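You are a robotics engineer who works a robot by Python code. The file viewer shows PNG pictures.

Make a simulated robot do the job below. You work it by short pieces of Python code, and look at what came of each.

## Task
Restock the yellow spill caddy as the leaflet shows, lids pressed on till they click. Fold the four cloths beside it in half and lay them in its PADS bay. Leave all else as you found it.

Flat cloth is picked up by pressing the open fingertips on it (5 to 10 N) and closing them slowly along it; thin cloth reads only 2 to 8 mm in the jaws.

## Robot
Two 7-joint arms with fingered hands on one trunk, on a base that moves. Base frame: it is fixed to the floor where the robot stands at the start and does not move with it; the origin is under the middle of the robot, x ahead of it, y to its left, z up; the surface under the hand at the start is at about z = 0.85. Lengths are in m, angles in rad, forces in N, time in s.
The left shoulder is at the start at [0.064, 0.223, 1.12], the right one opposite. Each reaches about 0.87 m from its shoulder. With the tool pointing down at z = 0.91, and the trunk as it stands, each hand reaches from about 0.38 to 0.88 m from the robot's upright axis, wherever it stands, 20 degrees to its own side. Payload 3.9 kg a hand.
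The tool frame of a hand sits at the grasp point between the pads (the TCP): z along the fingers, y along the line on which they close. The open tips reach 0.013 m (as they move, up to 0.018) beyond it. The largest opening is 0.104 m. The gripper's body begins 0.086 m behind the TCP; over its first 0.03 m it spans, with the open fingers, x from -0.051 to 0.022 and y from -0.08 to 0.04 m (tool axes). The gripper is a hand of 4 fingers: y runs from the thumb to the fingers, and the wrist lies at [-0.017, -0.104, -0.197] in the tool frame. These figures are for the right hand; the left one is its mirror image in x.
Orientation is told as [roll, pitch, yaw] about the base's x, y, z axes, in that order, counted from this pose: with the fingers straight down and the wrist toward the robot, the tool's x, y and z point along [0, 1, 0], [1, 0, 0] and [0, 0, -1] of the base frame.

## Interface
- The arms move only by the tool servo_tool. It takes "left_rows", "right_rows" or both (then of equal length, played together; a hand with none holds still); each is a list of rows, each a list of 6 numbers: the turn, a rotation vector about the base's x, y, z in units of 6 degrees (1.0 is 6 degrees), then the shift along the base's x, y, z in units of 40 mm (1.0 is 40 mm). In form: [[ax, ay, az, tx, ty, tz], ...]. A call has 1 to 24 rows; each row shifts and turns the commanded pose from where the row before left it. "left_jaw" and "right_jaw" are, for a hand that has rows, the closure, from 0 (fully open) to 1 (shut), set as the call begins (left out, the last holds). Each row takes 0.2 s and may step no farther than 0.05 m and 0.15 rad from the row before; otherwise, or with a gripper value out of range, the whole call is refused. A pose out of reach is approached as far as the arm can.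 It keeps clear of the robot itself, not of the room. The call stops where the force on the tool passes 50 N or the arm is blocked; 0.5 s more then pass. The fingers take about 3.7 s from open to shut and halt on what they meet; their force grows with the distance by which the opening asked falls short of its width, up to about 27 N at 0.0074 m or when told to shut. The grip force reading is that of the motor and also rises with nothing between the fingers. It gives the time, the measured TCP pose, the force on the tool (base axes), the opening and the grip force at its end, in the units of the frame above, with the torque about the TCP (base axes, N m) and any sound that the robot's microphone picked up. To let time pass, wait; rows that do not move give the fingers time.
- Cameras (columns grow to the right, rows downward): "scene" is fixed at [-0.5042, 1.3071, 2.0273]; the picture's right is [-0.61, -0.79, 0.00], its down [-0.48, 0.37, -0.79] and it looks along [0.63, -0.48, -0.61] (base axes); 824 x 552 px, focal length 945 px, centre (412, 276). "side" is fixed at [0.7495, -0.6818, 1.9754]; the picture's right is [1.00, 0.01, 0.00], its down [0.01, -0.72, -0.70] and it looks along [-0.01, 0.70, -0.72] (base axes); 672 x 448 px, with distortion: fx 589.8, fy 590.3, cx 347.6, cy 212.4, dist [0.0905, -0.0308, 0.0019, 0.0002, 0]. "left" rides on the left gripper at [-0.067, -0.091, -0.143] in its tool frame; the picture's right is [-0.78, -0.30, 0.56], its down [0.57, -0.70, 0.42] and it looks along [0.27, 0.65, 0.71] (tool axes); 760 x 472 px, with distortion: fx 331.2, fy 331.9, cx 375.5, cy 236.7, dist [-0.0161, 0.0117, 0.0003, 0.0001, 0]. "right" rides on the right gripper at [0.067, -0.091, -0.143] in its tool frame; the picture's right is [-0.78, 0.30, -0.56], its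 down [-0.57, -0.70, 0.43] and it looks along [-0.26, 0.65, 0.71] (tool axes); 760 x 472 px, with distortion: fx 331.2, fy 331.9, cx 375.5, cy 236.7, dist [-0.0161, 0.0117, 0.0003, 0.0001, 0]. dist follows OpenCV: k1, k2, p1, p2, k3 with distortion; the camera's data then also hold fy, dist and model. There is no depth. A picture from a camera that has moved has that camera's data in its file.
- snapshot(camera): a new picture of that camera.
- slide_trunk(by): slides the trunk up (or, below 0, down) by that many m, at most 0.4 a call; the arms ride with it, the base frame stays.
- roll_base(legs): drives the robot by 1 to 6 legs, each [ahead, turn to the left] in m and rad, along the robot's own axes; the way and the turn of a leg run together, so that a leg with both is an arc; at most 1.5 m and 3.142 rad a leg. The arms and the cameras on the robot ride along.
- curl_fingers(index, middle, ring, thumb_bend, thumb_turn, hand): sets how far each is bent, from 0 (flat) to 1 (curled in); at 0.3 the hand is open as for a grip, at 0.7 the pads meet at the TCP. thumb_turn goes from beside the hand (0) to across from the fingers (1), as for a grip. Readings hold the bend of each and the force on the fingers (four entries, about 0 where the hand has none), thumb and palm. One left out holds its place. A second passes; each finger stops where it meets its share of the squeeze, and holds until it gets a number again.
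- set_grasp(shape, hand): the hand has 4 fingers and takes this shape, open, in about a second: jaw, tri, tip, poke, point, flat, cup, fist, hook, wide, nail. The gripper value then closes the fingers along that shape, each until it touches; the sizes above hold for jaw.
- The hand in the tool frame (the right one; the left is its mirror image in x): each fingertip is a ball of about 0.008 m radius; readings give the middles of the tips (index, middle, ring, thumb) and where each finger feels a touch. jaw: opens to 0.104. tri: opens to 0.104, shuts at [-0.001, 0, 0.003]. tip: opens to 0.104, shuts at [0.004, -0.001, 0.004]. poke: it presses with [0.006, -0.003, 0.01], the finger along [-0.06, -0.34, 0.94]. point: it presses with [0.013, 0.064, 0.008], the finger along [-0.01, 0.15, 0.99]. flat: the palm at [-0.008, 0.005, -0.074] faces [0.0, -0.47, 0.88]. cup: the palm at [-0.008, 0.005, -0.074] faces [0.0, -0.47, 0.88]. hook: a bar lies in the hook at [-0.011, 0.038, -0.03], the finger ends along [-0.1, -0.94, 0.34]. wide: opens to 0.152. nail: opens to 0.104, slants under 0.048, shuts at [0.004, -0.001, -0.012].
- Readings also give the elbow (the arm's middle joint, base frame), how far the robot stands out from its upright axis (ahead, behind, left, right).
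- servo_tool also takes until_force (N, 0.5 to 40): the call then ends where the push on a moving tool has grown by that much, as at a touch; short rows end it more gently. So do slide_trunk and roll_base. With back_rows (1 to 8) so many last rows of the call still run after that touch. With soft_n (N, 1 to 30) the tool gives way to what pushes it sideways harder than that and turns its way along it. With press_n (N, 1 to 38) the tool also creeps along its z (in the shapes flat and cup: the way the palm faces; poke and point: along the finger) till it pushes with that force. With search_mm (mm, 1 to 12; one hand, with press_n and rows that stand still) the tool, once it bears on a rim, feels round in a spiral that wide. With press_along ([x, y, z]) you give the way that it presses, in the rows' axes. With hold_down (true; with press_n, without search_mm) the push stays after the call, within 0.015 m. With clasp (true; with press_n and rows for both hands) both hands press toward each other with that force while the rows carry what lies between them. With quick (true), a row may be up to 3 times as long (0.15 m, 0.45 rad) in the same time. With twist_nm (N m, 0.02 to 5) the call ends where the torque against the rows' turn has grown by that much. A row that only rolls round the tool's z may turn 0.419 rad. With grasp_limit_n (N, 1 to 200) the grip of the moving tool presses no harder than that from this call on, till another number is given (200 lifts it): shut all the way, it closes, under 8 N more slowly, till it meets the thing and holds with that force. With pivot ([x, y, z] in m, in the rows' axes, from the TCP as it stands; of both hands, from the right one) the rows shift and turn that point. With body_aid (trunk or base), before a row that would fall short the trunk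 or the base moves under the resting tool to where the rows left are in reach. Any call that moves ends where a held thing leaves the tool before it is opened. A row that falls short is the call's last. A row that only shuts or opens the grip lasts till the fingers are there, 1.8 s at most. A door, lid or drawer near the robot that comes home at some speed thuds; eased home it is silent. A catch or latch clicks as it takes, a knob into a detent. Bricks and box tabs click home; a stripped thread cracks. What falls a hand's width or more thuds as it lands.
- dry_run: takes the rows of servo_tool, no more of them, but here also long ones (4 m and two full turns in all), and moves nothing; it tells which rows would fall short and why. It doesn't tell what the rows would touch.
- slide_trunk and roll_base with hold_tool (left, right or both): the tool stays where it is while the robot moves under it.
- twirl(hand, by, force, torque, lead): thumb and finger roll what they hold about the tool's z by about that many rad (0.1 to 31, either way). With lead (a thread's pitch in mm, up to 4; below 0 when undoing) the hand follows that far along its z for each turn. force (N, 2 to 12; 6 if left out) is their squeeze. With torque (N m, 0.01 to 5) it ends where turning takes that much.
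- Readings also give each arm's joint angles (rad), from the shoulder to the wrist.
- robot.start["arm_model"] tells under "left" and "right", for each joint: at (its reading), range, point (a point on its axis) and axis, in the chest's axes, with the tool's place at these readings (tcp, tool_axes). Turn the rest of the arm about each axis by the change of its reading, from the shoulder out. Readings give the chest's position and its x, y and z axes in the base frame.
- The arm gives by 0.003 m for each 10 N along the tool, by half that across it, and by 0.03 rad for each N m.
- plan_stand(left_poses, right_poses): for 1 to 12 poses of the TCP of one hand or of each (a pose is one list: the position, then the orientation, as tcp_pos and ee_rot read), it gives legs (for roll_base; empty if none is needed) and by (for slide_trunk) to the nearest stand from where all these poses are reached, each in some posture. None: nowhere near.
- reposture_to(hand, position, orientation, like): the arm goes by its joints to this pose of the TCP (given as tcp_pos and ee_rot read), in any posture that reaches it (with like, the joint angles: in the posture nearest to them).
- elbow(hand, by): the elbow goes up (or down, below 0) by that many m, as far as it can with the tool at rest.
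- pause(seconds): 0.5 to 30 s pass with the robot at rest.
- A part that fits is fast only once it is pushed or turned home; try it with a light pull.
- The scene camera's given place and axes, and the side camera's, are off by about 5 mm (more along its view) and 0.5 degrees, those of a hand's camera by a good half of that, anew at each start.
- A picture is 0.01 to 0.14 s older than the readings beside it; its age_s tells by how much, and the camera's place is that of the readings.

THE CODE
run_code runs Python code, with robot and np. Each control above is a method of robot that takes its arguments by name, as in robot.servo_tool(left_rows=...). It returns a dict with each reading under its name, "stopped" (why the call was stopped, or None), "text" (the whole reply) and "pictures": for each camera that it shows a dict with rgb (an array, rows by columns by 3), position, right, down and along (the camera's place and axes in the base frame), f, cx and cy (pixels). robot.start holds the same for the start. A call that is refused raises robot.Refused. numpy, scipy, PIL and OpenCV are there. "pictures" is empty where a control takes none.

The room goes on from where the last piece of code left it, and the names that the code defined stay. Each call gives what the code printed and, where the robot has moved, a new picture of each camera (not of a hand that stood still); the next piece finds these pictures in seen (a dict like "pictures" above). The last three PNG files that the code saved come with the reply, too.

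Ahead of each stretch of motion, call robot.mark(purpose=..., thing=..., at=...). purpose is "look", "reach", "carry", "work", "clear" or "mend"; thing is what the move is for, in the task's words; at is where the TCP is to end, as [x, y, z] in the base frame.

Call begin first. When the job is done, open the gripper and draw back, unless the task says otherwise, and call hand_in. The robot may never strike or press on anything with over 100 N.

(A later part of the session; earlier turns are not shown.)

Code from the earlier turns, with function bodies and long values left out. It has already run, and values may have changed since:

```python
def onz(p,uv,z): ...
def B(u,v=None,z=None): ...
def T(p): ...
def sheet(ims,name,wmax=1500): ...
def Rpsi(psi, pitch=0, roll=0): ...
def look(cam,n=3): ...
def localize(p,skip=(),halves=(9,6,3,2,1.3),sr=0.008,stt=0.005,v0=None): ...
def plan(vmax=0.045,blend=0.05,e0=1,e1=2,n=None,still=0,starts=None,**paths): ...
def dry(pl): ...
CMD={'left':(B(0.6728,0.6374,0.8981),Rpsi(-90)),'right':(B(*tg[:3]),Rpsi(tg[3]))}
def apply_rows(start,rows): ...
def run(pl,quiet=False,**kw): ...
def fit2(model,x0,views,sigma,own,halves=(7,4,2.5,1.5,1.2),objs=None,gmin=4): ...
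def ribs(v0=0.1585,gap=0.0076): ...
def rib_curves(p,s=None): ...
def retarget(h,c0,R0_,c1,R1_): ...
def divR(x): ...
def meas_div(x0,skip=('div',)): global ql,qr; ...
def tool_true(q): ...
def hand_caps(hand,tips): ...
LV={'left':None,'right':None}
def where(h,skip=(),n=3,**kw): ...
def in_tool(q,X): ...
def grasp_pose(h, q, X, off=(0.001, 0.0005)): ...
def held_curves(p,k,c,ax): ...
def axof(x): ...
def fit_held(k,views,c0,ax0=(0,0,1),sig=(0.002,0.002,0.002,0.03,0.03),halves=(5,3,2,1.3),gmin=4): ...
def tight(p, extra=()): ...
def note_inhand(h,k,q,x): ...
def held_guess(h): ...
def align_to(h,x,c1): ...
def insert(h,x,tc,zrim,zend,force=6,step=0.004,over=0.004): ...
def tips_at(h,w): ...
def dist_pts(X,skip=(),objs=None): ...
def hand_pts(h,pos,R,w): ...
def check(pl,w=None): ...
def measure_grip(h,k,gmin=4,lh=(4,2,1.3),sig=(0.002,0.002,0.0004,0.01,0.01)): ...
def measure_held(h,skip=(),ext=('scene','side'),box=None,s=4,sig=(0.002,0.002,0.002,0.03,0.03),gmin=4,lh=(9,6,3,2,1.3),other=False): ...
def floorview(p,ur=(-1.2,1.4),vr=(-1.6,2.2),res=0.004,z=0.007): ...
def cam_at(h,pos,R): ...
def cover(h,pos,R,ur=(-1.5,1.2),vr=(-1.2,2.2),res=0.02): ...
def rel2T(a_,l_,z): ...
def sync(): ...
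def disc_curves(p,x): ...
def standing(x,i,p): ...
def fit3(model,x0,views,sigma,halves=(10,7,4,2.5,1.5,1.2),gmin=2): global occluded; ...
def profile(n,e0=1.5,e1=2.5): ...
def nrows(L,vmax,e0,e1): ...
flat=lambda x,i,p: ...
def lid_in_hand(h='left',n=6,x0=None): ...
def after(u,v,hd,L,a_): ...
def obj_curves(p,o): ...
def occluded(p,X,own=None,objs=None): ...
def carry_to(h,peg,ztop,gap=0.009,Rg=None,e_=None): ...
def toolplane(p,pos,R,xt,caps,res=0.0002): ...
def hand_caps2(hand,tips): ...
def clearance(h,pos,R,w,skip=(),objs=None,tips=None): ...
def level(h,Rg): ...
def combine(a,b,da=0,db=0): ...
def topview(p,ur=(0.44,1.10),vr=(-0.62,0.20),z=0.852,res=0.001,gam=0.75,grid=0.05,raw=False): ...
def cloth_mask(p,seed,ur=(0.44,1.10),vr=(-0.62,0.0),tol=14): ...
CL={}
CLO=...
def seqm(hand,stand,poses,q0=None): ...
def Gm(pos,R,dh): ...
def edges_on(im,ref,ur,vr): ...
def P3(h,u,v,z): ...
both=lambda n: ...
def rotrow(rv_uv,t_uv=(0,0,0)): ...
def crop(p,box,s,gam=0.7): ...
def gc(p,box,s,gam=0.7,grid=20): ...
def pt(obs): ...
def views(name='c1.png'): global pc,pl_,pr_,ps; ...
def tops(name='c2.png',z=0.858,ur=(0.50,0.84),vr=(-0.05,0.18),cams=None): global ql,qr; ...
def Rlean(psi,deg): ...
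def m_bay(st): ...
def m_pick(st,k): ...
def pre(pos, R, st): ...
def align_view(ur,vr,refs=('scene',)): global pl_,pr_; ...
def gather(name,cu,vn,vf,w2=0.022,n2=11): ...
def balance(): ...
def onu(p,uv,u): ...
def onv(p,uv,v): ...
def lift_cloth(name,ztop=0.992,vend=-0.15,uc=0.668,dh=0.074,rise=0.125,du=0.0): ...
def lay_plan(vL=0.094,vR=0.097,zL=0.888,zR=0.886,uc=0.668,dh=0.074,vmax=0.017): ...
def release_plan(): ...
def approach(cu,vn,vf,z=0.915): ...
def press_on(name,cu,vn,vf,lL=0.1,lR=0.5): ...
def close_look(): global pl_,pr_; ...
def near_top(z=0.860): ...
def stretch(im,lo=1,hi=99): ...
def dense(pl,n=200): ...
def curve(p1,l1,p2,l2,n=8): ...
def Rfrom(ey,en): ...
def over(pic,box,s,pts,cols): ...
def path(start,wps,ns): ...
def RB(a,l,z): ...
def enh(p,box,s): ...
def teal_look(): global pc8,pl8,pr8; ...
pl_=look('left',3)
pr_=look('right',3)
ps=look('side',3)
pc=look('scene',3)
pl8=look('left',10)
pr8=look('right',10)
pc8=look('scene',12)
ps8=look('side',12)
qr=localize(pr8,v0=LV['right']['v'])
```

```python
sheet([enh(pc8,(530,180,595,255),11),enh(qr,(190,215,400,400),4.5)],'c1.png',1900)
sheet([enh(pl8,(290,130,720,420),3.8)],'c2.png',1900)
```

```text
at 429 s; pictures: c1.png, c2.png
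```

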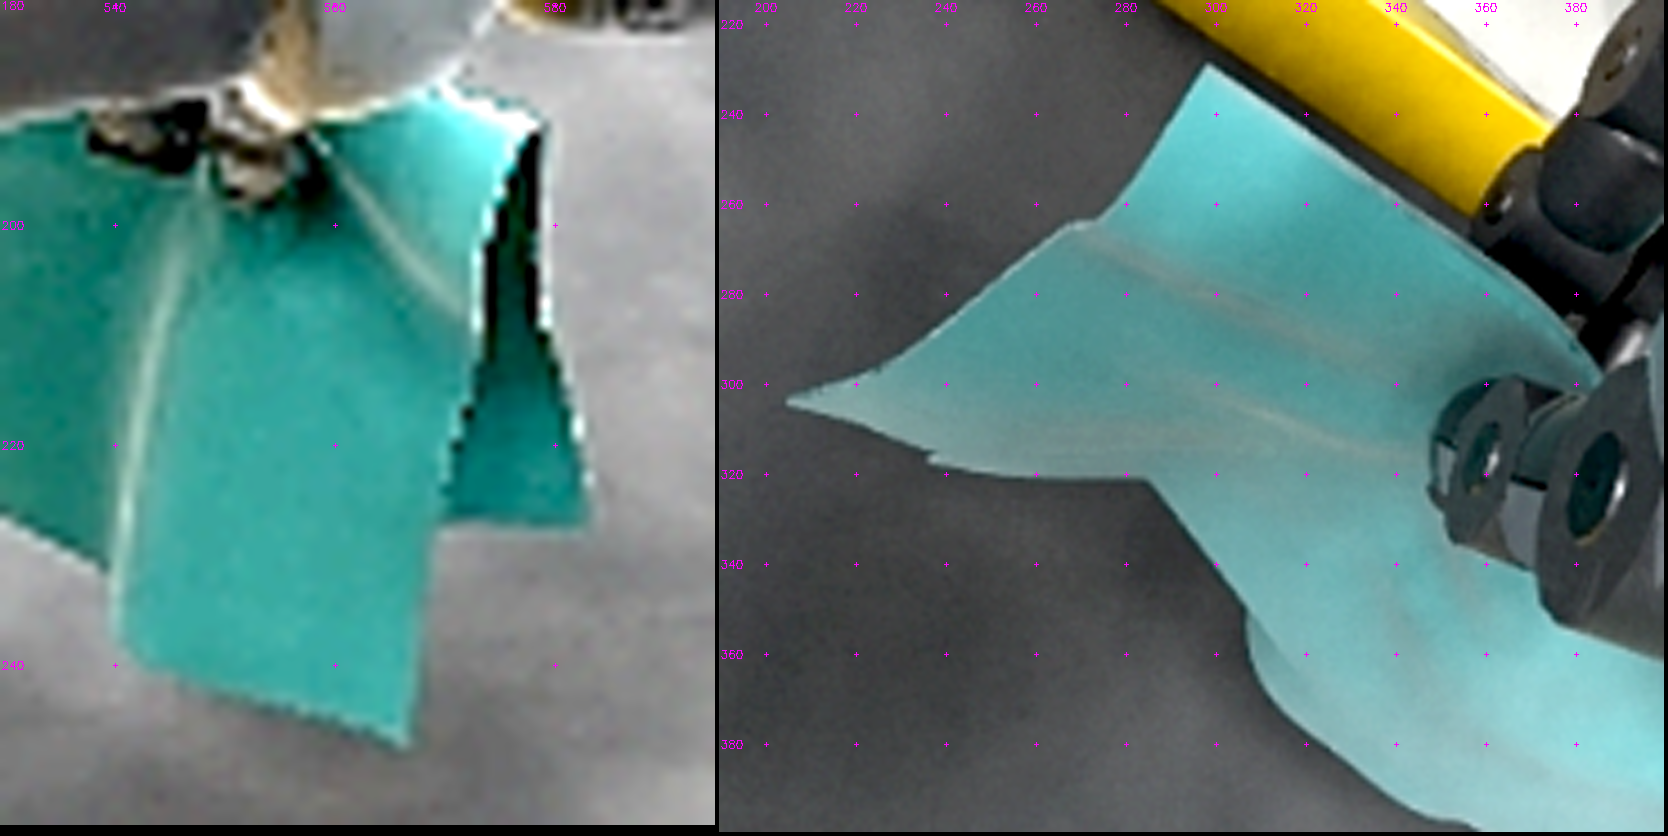

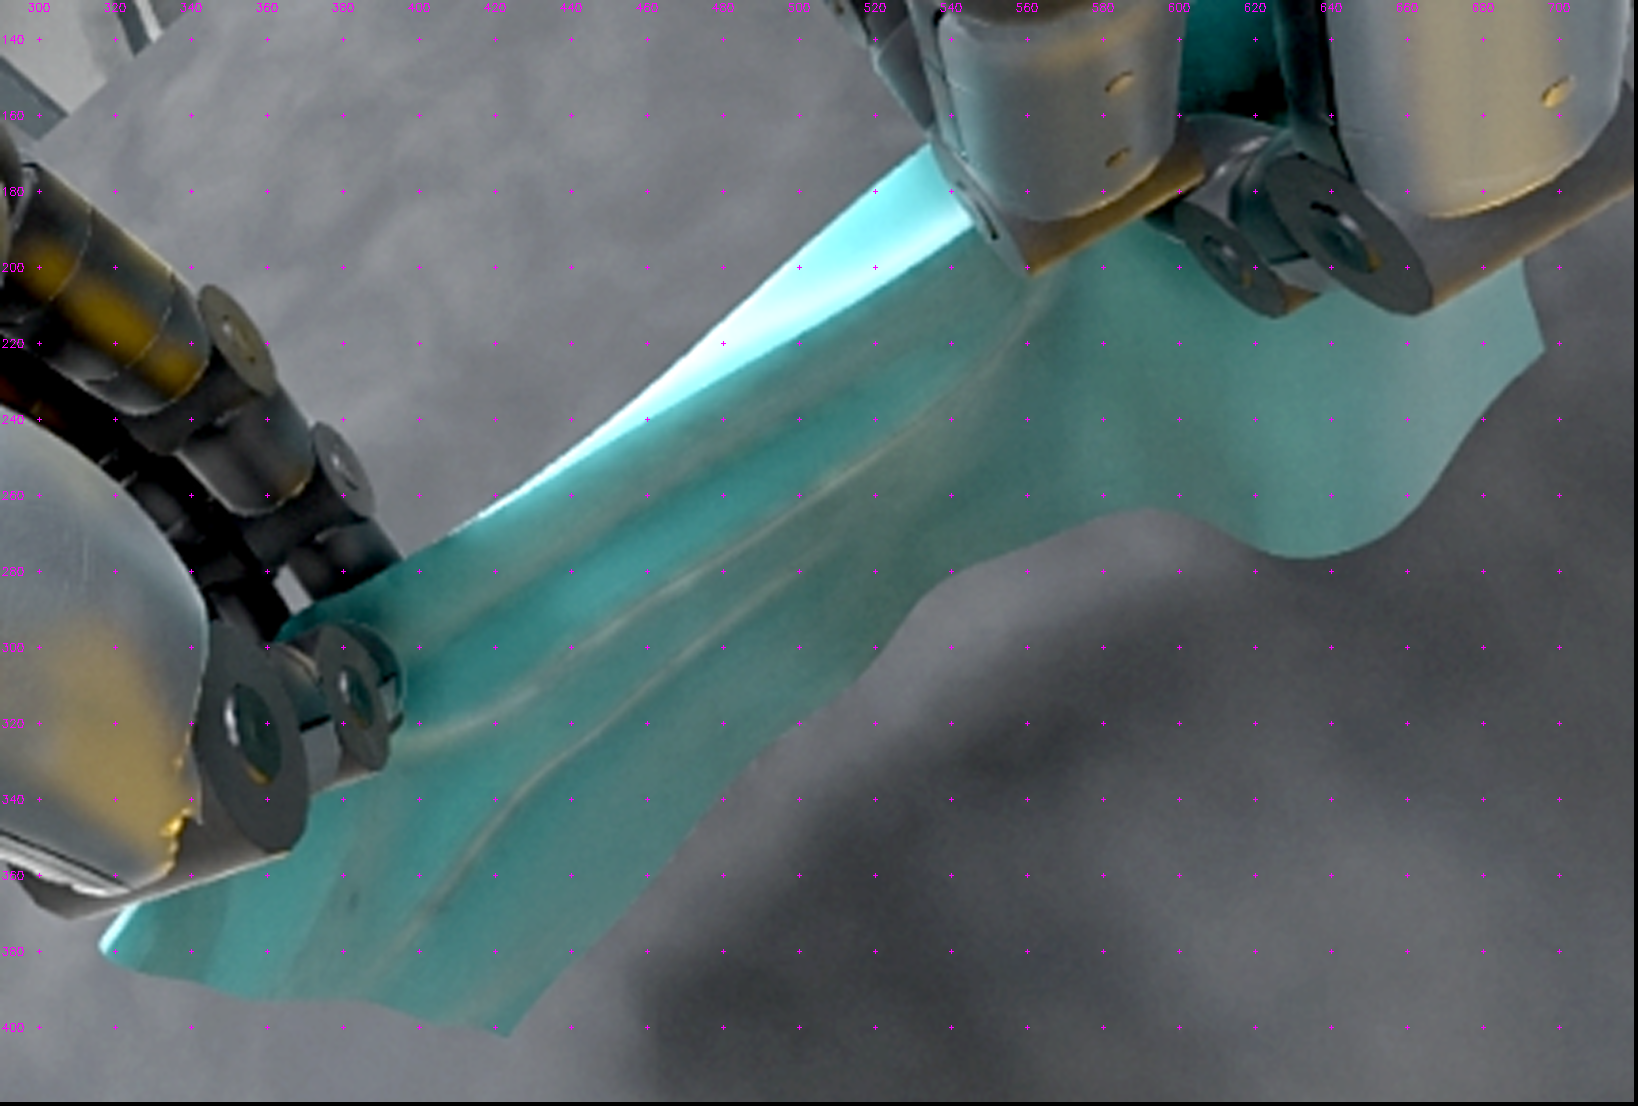

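```python
print('+v near (r,l)'); a1=pt([(qr,(236,316.5)),(pl8,(696,221.5))])
print('+v near (r,scene)'); a1b=pt([(qr,(236,316.5)),(pc8,(566.7,247.5))])
print('-v near'); a3=pt([(qr,(204,304)),(pc8,(583.3,227))])
print('fold near'); a4=pt([(qr,(298,228.5)),(pc8,(578.5,190.5))])
print('+v far'); a2=pt([(pl8,(423.5,402.5)),(pc8,(466.5,213))])
print('len near: +v',np.linalg.norm(a1b-a4),' -v',np.linalg.norm(a3-a4))
for u in (0.78,0.79,0.80):
    print(u,'-v far',onu(ps8,(358.5,286),u).round(4))
for v in (-0.135,-0.14,-0.145,-0.15,-0.16,-0.17):
    print(v,'fold far',onv(pl8,(316,379),v).round(4),'-v far',onv(ps8,(358.5,286),v).round(4))
sheet([enh(ps8,(320,235,385,310),11),enh(pc8,(455,190,520,240),12)],'c1.png',1900)
```

```text
+v near (r,l)
[ 0.5563 -0.1423  0.8592] [[0.4, 1.1], [0.7, -0.1]]
+v near (r,scene)
[ 0.5548 -0.1446  0.8678] [[-0.2, -0.1], [-0.7, -0.2]]
-v near
[ 0.5309 -0.1644  0.9167] [[-0.1, -0.0], [-0.4, -0.1]]
fold near
[ 0.5463 -0.1451  1.0124] [[-0.3, -0.1], [-1.2, -0.5]]
+v far
[ 0.7842 -0.1154  0.8944] [[0.7, -0.5], [-2.2, -1.1]]
len near: +v 0.1449278714028179  -v 0.09887909105646162
0.78 -v far [ 0.78   -0.1161  0.8496]
0.79 -v far [ 0.79   -0.0914  0.8143]
0.8 -v far [ 0.8    -0.0667  0.779 ]
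-0.135 fold far [ 0.8106 -0.135   0.9798] -v far [ 0.7723 -0.135   0.8767]
-0.14 fold far [ 0.8186 -0.14    0.9701] -v far [ 0.7703 -0.14    0.8838]
-0.145 fold far [ 0.8266 -0.145   0.9603] -v far [ 0.7683 -0.145   0.891 ]
-0.15 fold far [ 0.8346 -0.15    0.9506] -v far [ 0.7663 -0.15    0.8981]
-0.16 fold far [ 0.8507 -0.16    0.9311] -v far [ 0.7622 -0.16    0.9124]
-0.17 fold far [ 0.8668 -0.17    0.9117] -v far [ 0.7582 -0.17    0.9267]
at 429 s; pictures: c1.png
```

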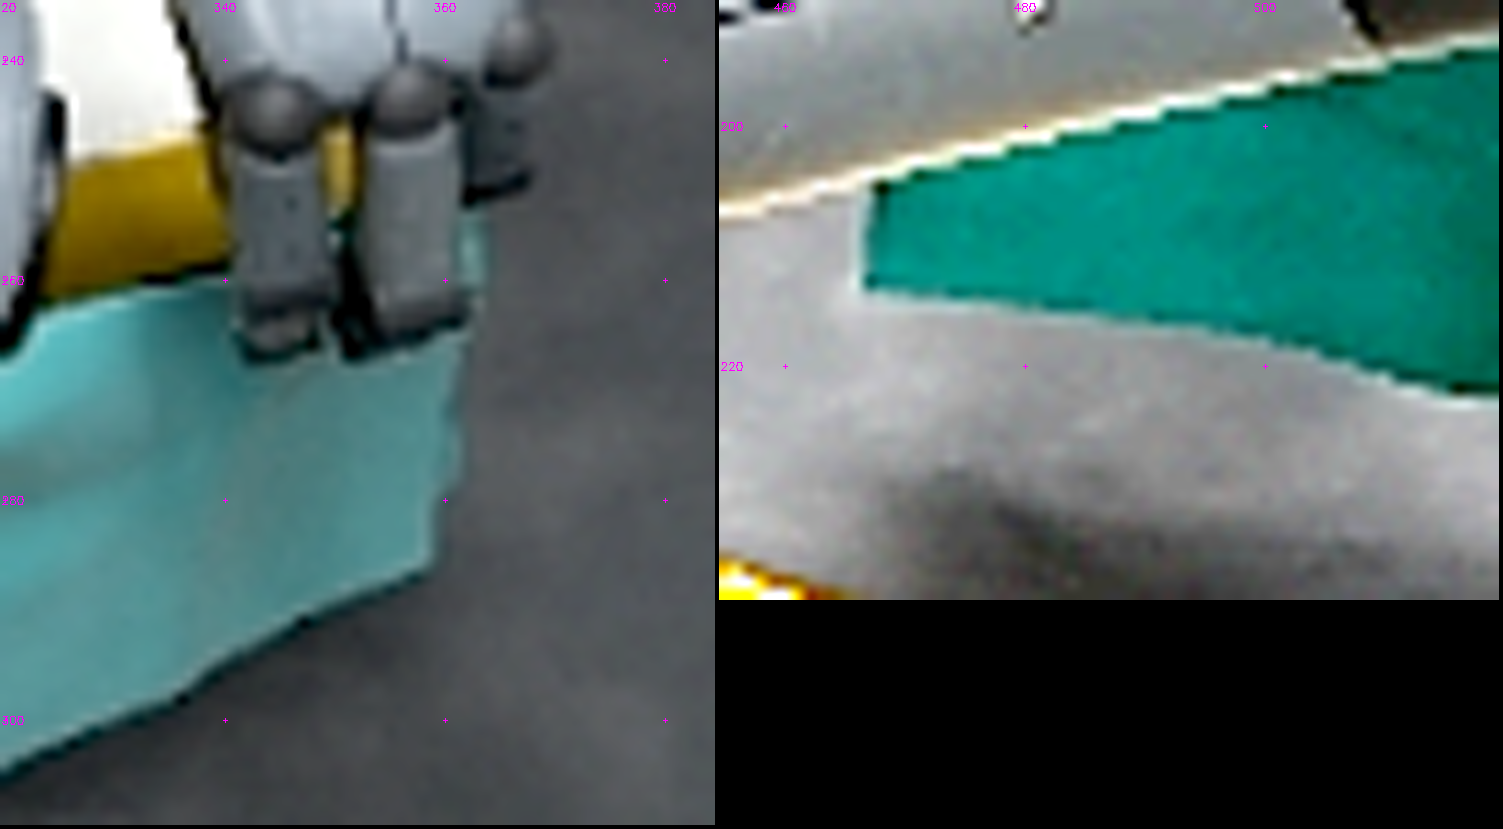

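```python
wl=[(B(0.7445,-0.05,0.982),Rpsi(-90)),(B(0.7455,0.078,0.968),Rpsi(-90))]
wr=[(B(0.6050,-0.055,0.977),Rpsi(90)),(B(0.6060,0.078,0.965),Rpsi(90))]
pl=plan(vmax=0.022,e0=2,e1=3,blend=0.05,left=wl,right=wr)
check(pl); dry(pl)
for i in range(len(pl['left_rows'])):
    a_=T(apply_rows(CMD['left'],pl['left_rows'][:i+1])[0]); b_=T(apply_rows(CMD['right'],pl['right_rows'][:i+1])[0]); print(i,a_,b_,round(np.linalg.norm(a_-b_),4))
```

```text
left 137 125 109 95 83 76 73 70 74 82 81 73 68
   right 131 120 104 91 78 70 68 67 71 80 75 65 61
   hh 64 63 62 61 60 59 58 57 57 56 56 55 55
DRY {'left_rows': 13, 'right_rows': 13} every row is in reach
left fingertips at the last pose, as now bent (base frame): [[0.667, 0.324, 0.964], [0.684, 0.333, 0.965], [0.697, 0.352, 1.031], [0.669, 0.34, 0.967]]
right fingertips at the last pose, as now bent (base frame): [[0.532, 0.292, 0.961], [0.549, 0.297, 0.962], [0.571, 0.294, 1.029], [0.543, 0.28, 0.964]]
0 [ 0.7406 -0.1339  1.0014] [ 0.6012 -0.1408  0.9914] 0.14
1 [ 0.7413 -0.1202  0.9982] [ 0.6018 -0.1266  0.989 ] 0.1399
2 [ 0.7422 -0.0996  0.9935] [ 0.6028 -0.1052  0.9854] 0.1398
3 [ 0.7431 -0.079   0.9889] [ 0.6037 -0.0838  0.982 ] 0.1397
4 [ 0.7438 -0.0583  0.9849] [ 0.6044 -0.0623  0.9789] 0.1396
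5 [ 0.7443 -0.0374  0.9814] [ 0.6049 -0.0408  0.9762] 0.1396
6 [ 0.7447 -0.0165  0.9785] [ 0.6052 -0.0192  0.9738] 0.1396
7 [0.7449 0.0045 0.976 ] [0.6054 0.0024 0.9718] 0.1396
8 [0.7451 0.0255 0.9737] [0.6056 0.024  0.9699] 0.1396
9 [0.7453 0.0465 0.9714] [0.6058 0.0456 0.9679] 0.1395
10 [0.7454 0.0622 0.9697] [0.6059 0.0618 0.9665] 0.1395
11 [0.7455 0.0727 0.9686] [0.606  0.0726 0.9655] 0.1395
12 [0.7455 0.078  0.968 ] [0.606 0.078 0.965] 0.1395
at 429 s; pictures: scene, side
```

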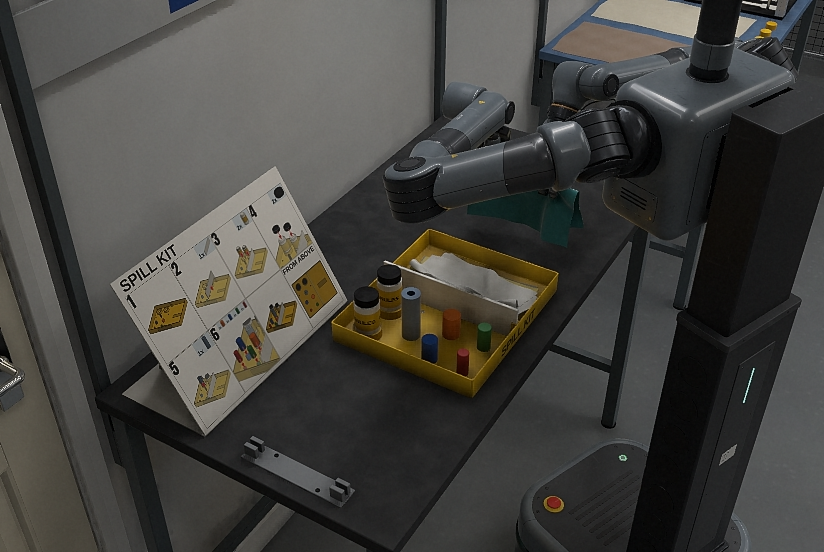

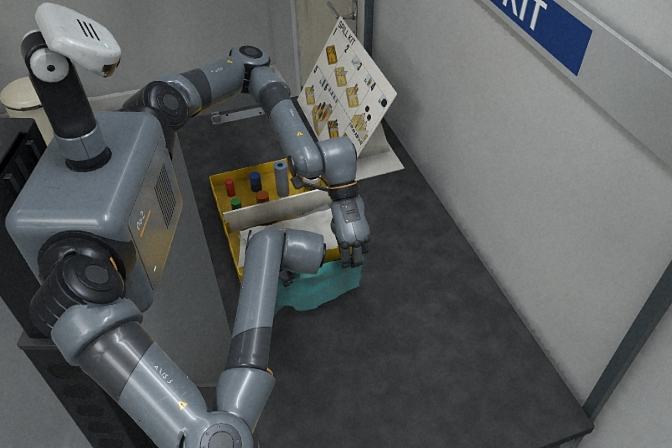

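```python
robot.mark(purpose='carry',thing='teal cloth',at=[float(x) for x in B(0.606,0.078,0.965)])
r=run(pl)
pl_=look('left',5); pr_=look('right',5); ps=look('side',4); pc=look('scene',5)
sheet([gc(pl_,(260,100,760,472),1.8),gc(pr_,(130,170,620,472),1.9),gc(ps,(210,170,380,290),5),gc(pc,(390,200,580,330),4.8)],'c1.png',1900)
```

```text
left t431.8 uvz [0.7466 0.0775 0.9672] rpy [ -0.1   0.1 -90.1] F [-0.4 -0.3  0.3] M [ 0.06 -0.01 -0.02] w 0.0084 g 9.8 [0.0, 0.1, 0.0, 0.0, 0.0, 0.1] q [ 0.36  1.96 -0.75  2.32  2.26 -0.57 -1.03] el [0.55 0.37 1.37]
right t431.8 uvz [0.6075 0.0769 0.9644] rpy [-0.2  0.1 90.1] F [ 0.3 -0.1 -0.6] M [ 0.02  0.   -0.01] w 0.0039 g 10.3 [0.0, 0.0, 0.0, 0.1, 0.0, 0.1] q [ 1.05  0.18 -1.36  1.94  1.09 -1.06 -0.06] el [ 0.52 -0.36  1.13]
  | left joints allow a turn about the tool's z of: [2.793, -0.175]
  | right joints allow a turn about the tool's z of: [0.873, -1.222]
at 432 s; pictures: scene, right, left, side, c1.png
```

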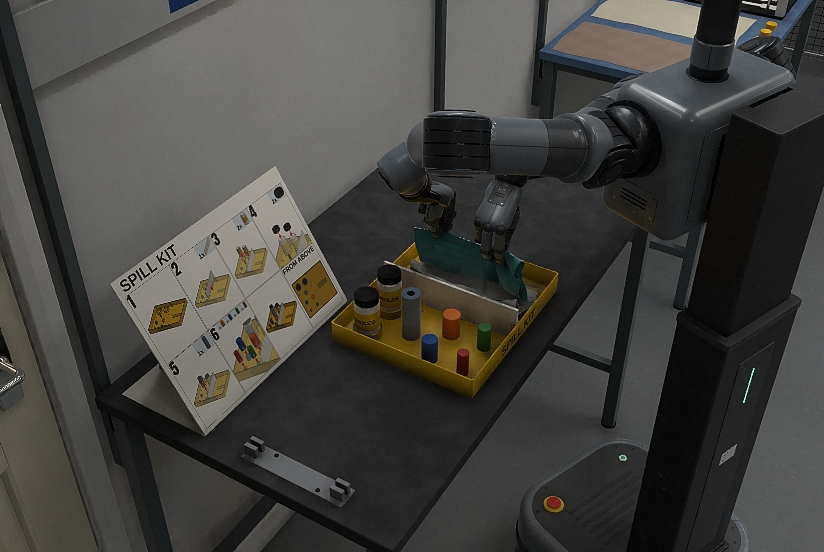

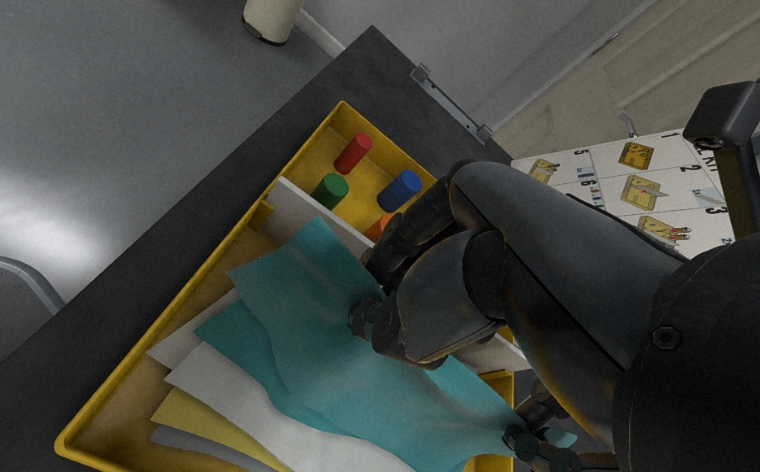

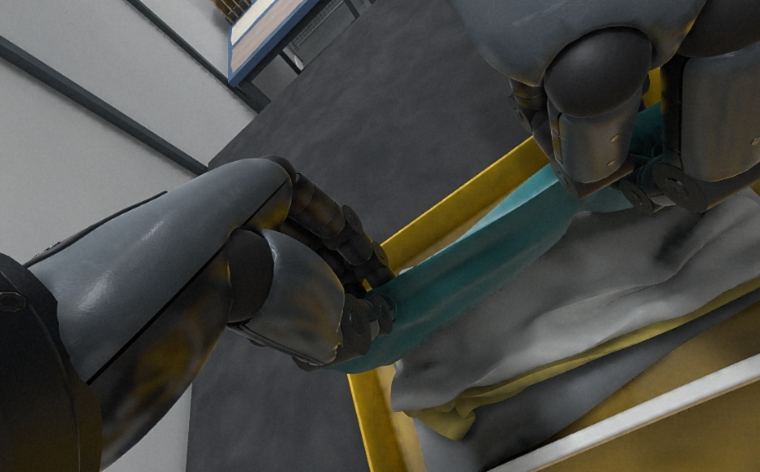

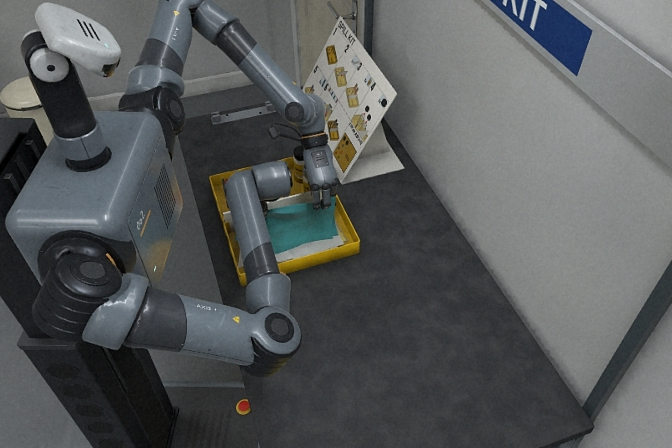

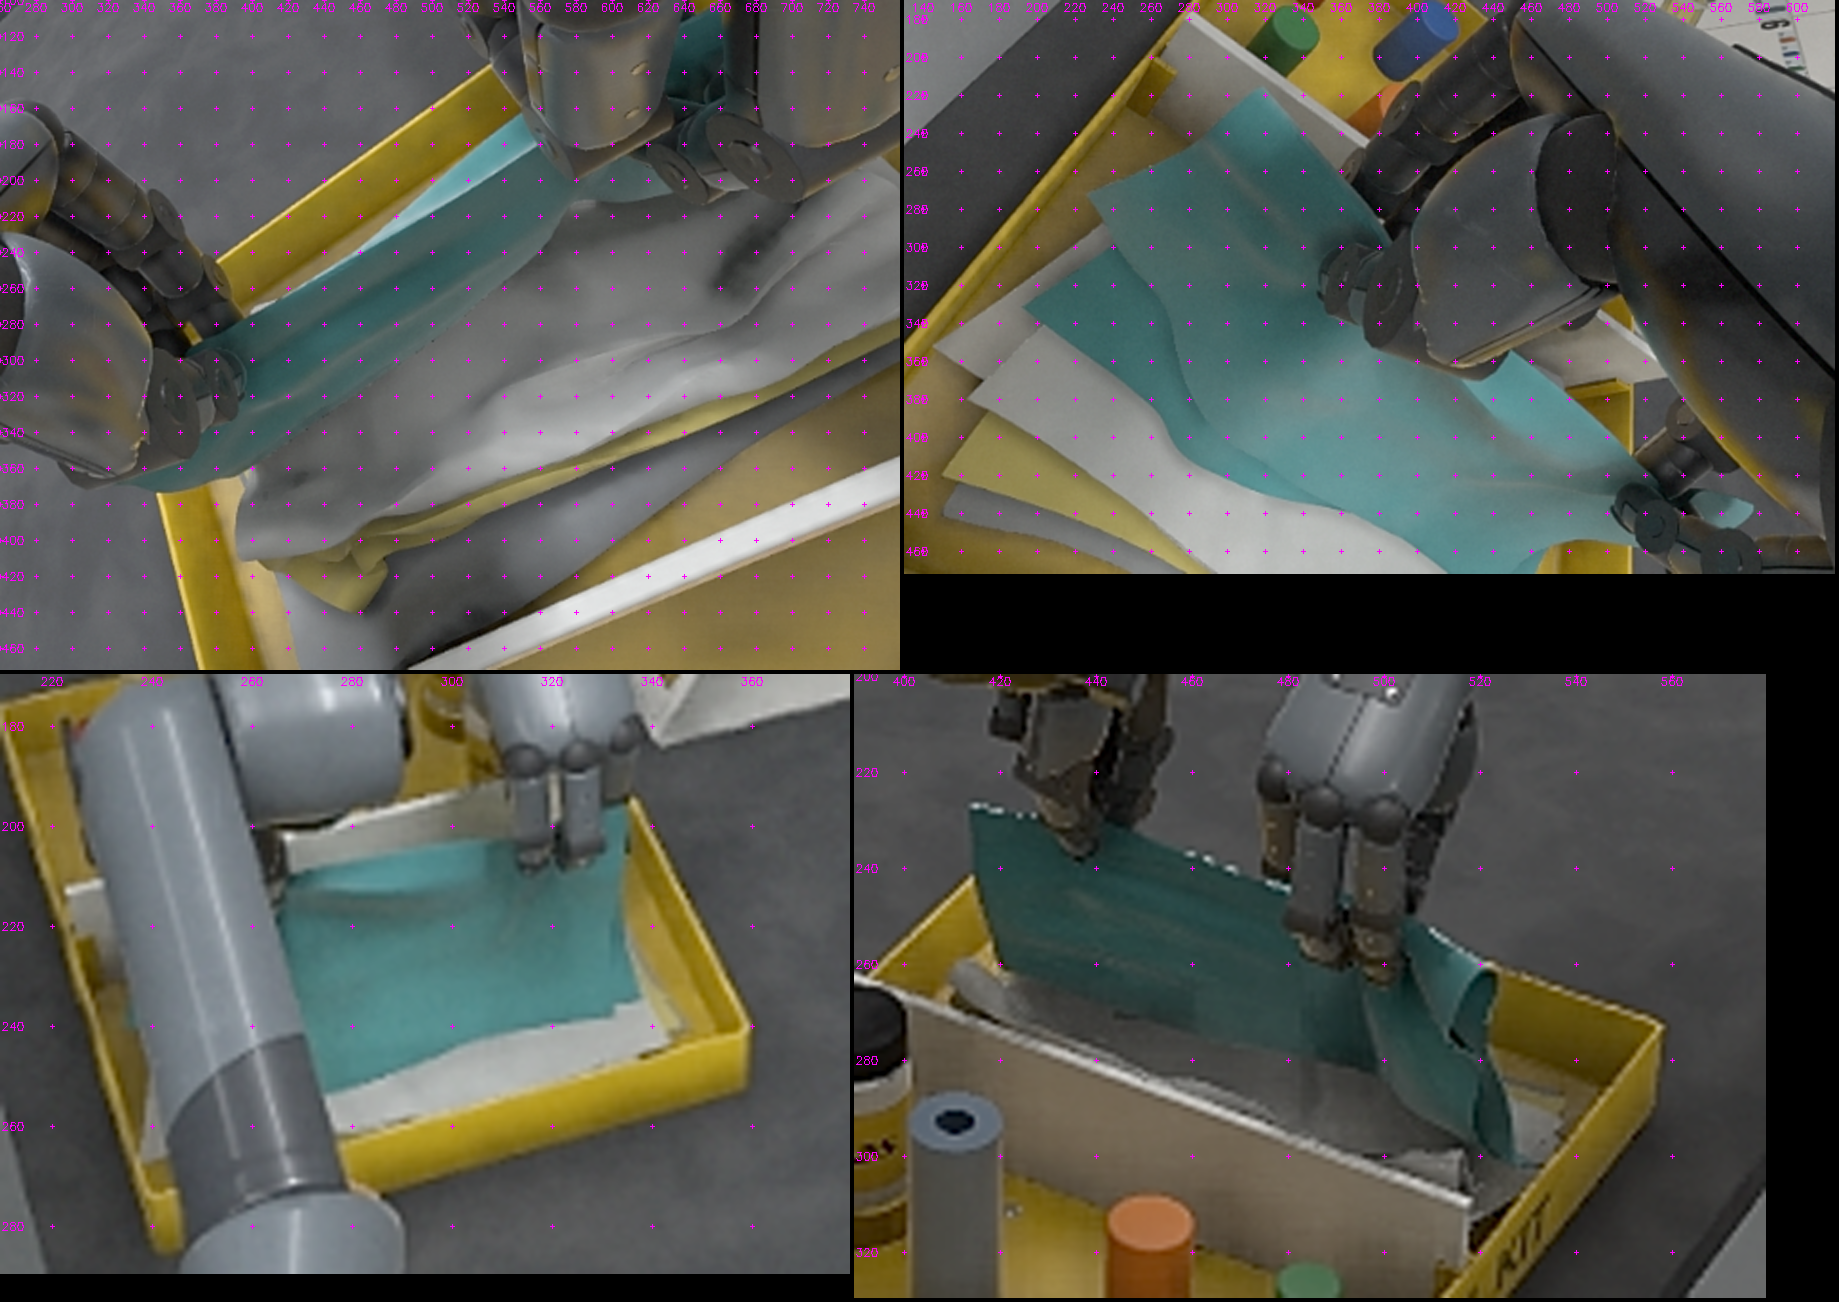

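```python
pl8=look('left',8); pr8=look('right',8); pc8=look('scene',12); ps8=look('side',12)
qr=localize(pr8,v0=LV['right']['v']); print(qr['q'],T(tool_true(qr)[0]-qr['tcp']))
ql=localize(pl8,v0=np.r_[B(-0.01,0.003,0),B(-0.003,-0.003,0)]); print(ql['q'],T(tool_true(ql)[0]-ql['tcp']))
sheet([enh(pc8,(485,245,550,320),11),enh(qr,(135,200,360,450),3.6)],'c1.png',1900)
sheet([enh(ps8,(225,185,365,275),10)],'c2.png',1900)
```

```text
(206, 0.28, 0.91) [-0.0028  0.0044  0.0072]
(33, 0.08, 1.0) [-0.0032 -0.0037 -0.0036]
at 432 s; pictures: c1.png, c2.png
```

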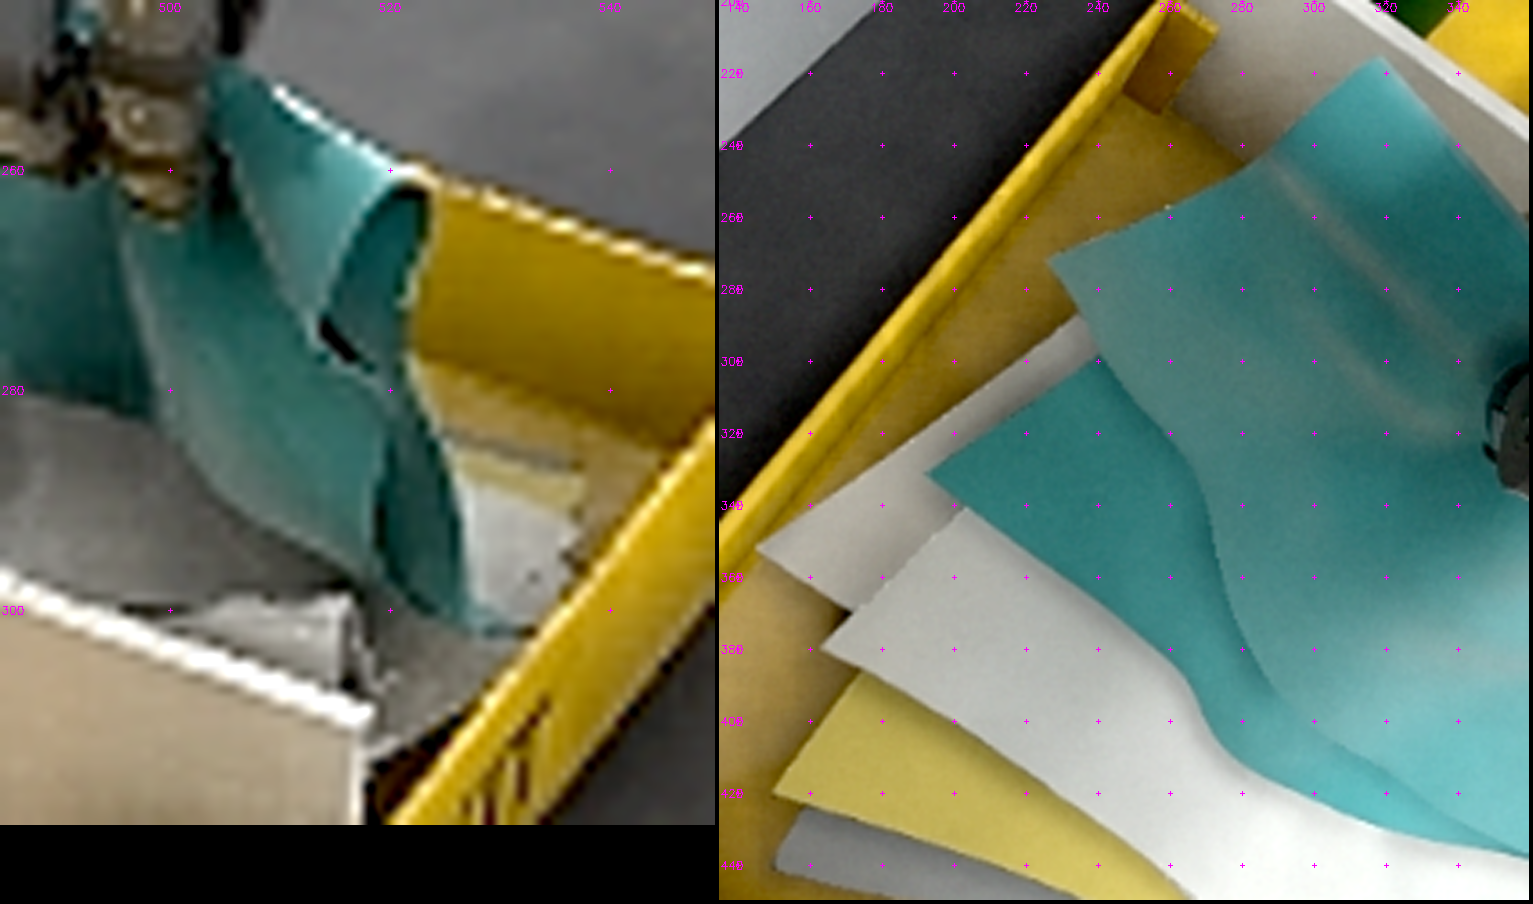

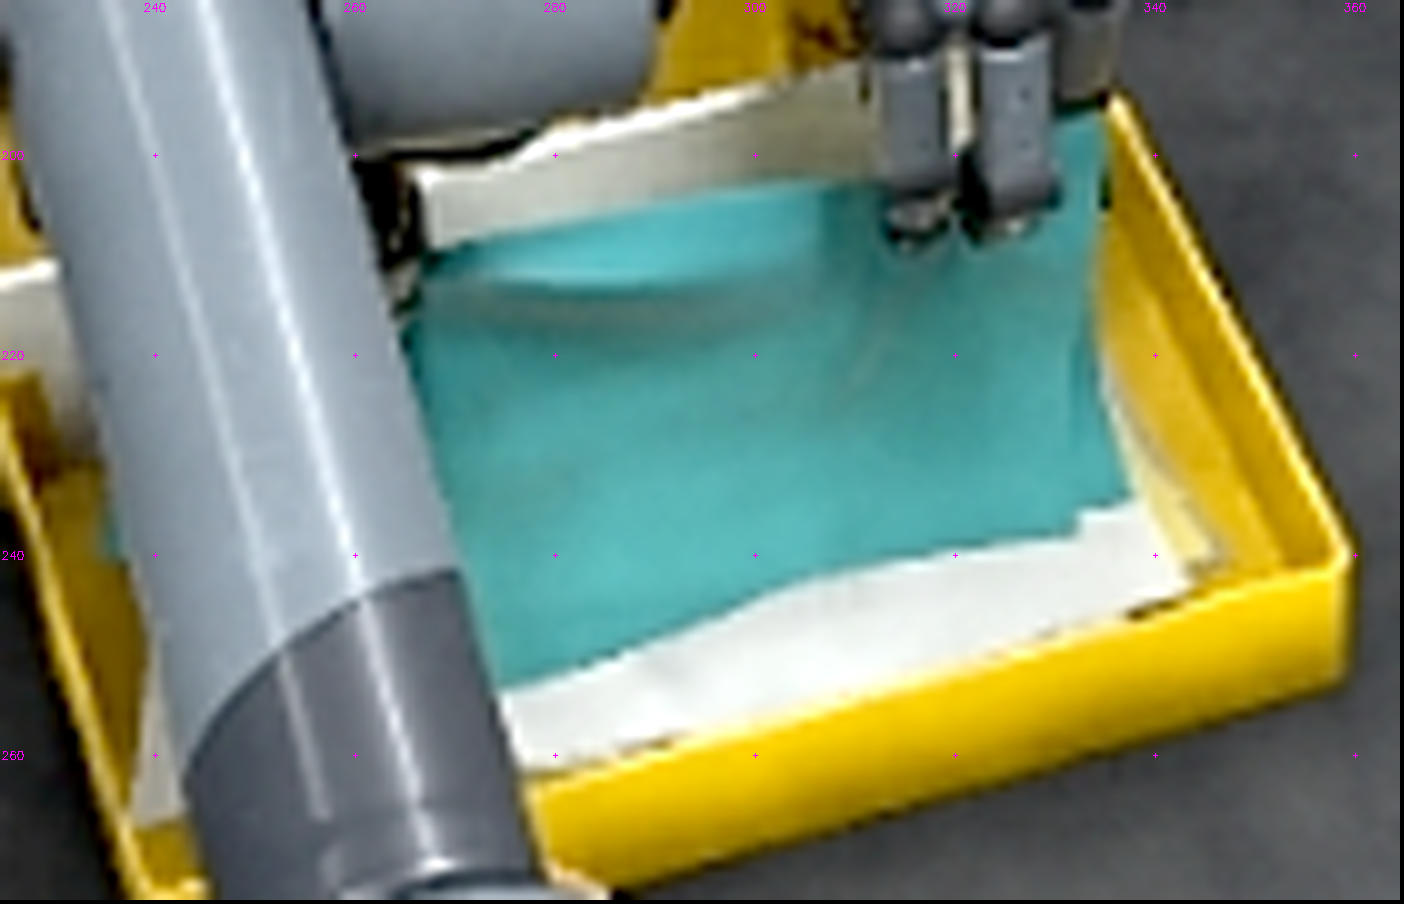

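```python
print('short near'); s1=pt([(qr,(226,271)),(ps8,(234.8,239.5))]); s1b=pt([(qr,(226,271)),(pc8,(526.5,300))])
print('long near'); l1_=pt([(qr,(192.5,331)),(pc8,(534,302))]); print([T(onz(qr,(192.5,331),z)).round(4) for z in (0.862,0.866,0.87)])
print('fold near'); f1=pt([(qr,(318,215.5)),(pc8,(522,261))])
for uv in [(338,234),(332.5,238),(305,242.5),(276,253.5)]:
    print(uv,[T(onz(ps8,uv,z)).round(4) for z in (0.865,0.87,0.875)])
print('white near corners',T(onz(qr,(145,352),0.862)),T(onz(qr,(163,380),0.864)))
for uv in [(268,391),(283,412),(320,430),(360,438)]: print('long edge',uv,T(onz(qr,uv,0.868)))
```

```text
short near
[0.5339 0.0892 0.8932] [[0.1, 0.1], [-0.5, 0.0]]
[0.534  0.0889 0.894 ] [[0.3, 0.1], [1.1, 0.3]]
long near
[0.5389 0.0548 0.8653] [[-0.7, -0.2], [-2.2, -0.5]]
[array([0.5394, 0.0558, 0.862 ]), array([0.5393, 0.0547, 0.866 ]), array([0.5393, 0.0536, 0.87  ])]
fold near
[0.5542 0.0955 0.9861] [[-0.6, -0.2], [-2.0, -1.0]]
(338, 234) [array([0.7851, 0.0433, 0.865 ]), array([0.7837, 0.039 , 0.87  ]), array([0.7822, 0.0347, 0.875 ])]
(332.5, 238) [array([0.7676, 0.0353, 0.865 ]), array([0.7663, 0.031 , 0.87  ]), array([0.7649, 0.0268, 0.875 ])]
(305, 242.5) [array([0.6983, 0.0447, 0.865 ]), array([0.6973, 0.0404, 0.87  ]), array([0.6962, 0.0362, 0.875 ])]
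(276, 253.5) [array([0.6211, 0.035 , 0.865 ]), array([0.6204, 0.0308, 0.87  ]), array([0.6197, 0.0266, 0.875 ])]
white near corners [0.5242 0.0327 0.862 ] [0.5424 0.0236 0.864 ]
long edge (268, 391) [0.6025 0.0437 0.868 ]
long edge (283, 412) [0.6184 0.0366 0.868 ]
long edge (320, 430) [0.6489 0.0371 0.868 ]
long edge (360, 438) [0.6818 0.0444 0.868 ]
at 432 s; pictures: none, as the robot has not moved
```

```python
wl=[(B(0.7455,0.058,0.993),Rpsi(-90)),(B(0.7455,0.000,1.001),Rpsi(-90))]
wr=[(B(0.6060,0.058,0.991),Rpsi(90)),(B(0.6060,0.000,0.999),Rpsi(90))]
pl=plan(vmax=0.014,e0=2,e1=3,blend=0.03,left=wl,right=wr)
check(pl); rr=dry(pl)
assert 'every row is in reach' in rr['text']
robot.mark(purpose='carry',thing='teal cloth',at=[float(x) for x in B(0.606,0.0,0.999)])
r=run(pl)
pl8=look('left',6); pr8=look('right',6); pc8=look('scene',10); ps8=look('side',10)
qr=localize(pr8,v0=qr['v']); print(qr['q'],T(tool_true(qr)[0]-qr['tcp']))
ql=localize(pl8,v0=np.r_[B(-0.01,0.003,0),B(-0.003,-0.003,0)]); print(ql['q'],T(tool_true(ql)[0]-ql['tcp']))
sheet([gc(pl8,(290,130,760,472),2.0),gc(pr8,(130,170,620,472),1.9),gc(ps8,(220,180,380,290),5.5),gc(pc8,(410,195,570,320),5.5)],'c1.png',1900)
```

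```text
left 73 81 95 100 98 95 95 95 95
   right 66 75 88 101 98 95 94 94 94
   hh 55 55 55 54 54 54 55 55 55
DRY {'left_rows': 9, 'right_rows': 9} every row is in reach
left fingertips at the last pose, as now bent (base frame): [[0.695, 0.251, 0.997], [0.712, 0.26, 0.998], [0.725, 0.279, 1.064], [0.696, 0.267, 1.0]]
right fingertips at the last pose, as now bent (base frame): [[0.559, 0.219, 0.995], [0.577, 0.224, 0.997], [0.598, 0.221, 1.063], [0.57, 0.207, 0.998]]
left t434.4 uvz [ 0.747  -0.0003  0.9998] rpy [ -0.    0.2 -90. ] F [-0.3 -0.3  0.2] M [ 0.06 -0.03  0.  ] w 0.0084 g 9.5 [0.1, 0.0, 0.0, 0.0, 0.0, 0.0] q [ 0.44  1.78 -0.68  2.4   1.87 -0.66 -0.55] el [0.57 0.37 1.33]
right t434.4 uvz [ 0.6082 -0.001   0.9984] rpy [ 0.  -0.1 90.1] F [-0.2  0.2 -0.7] M [ 0.01 -0.   -0.01] w 0.0039 g 10.1 [0.1, 0.1, 0.1, 0.0, 0.0, 0.0] q [ 1.03  0.42 -1.24  2.16  1.21 -1.13 -0.13] el [ 0.5  -0.43  1.14]
  | left joints allow a turn about the tool's z of: [2.793, -0.349]
  | right joints allow a turn about the tool's z of: [1.222, -1.396]
(252, 0.21, 0.91) [-0.0019  0.0033  0.0067]
(11, 0.15, 0.73) [-0.0046 -0.0079 -0.0014]
at 435 s; pictures: scene, right, left, side, c1.png
```

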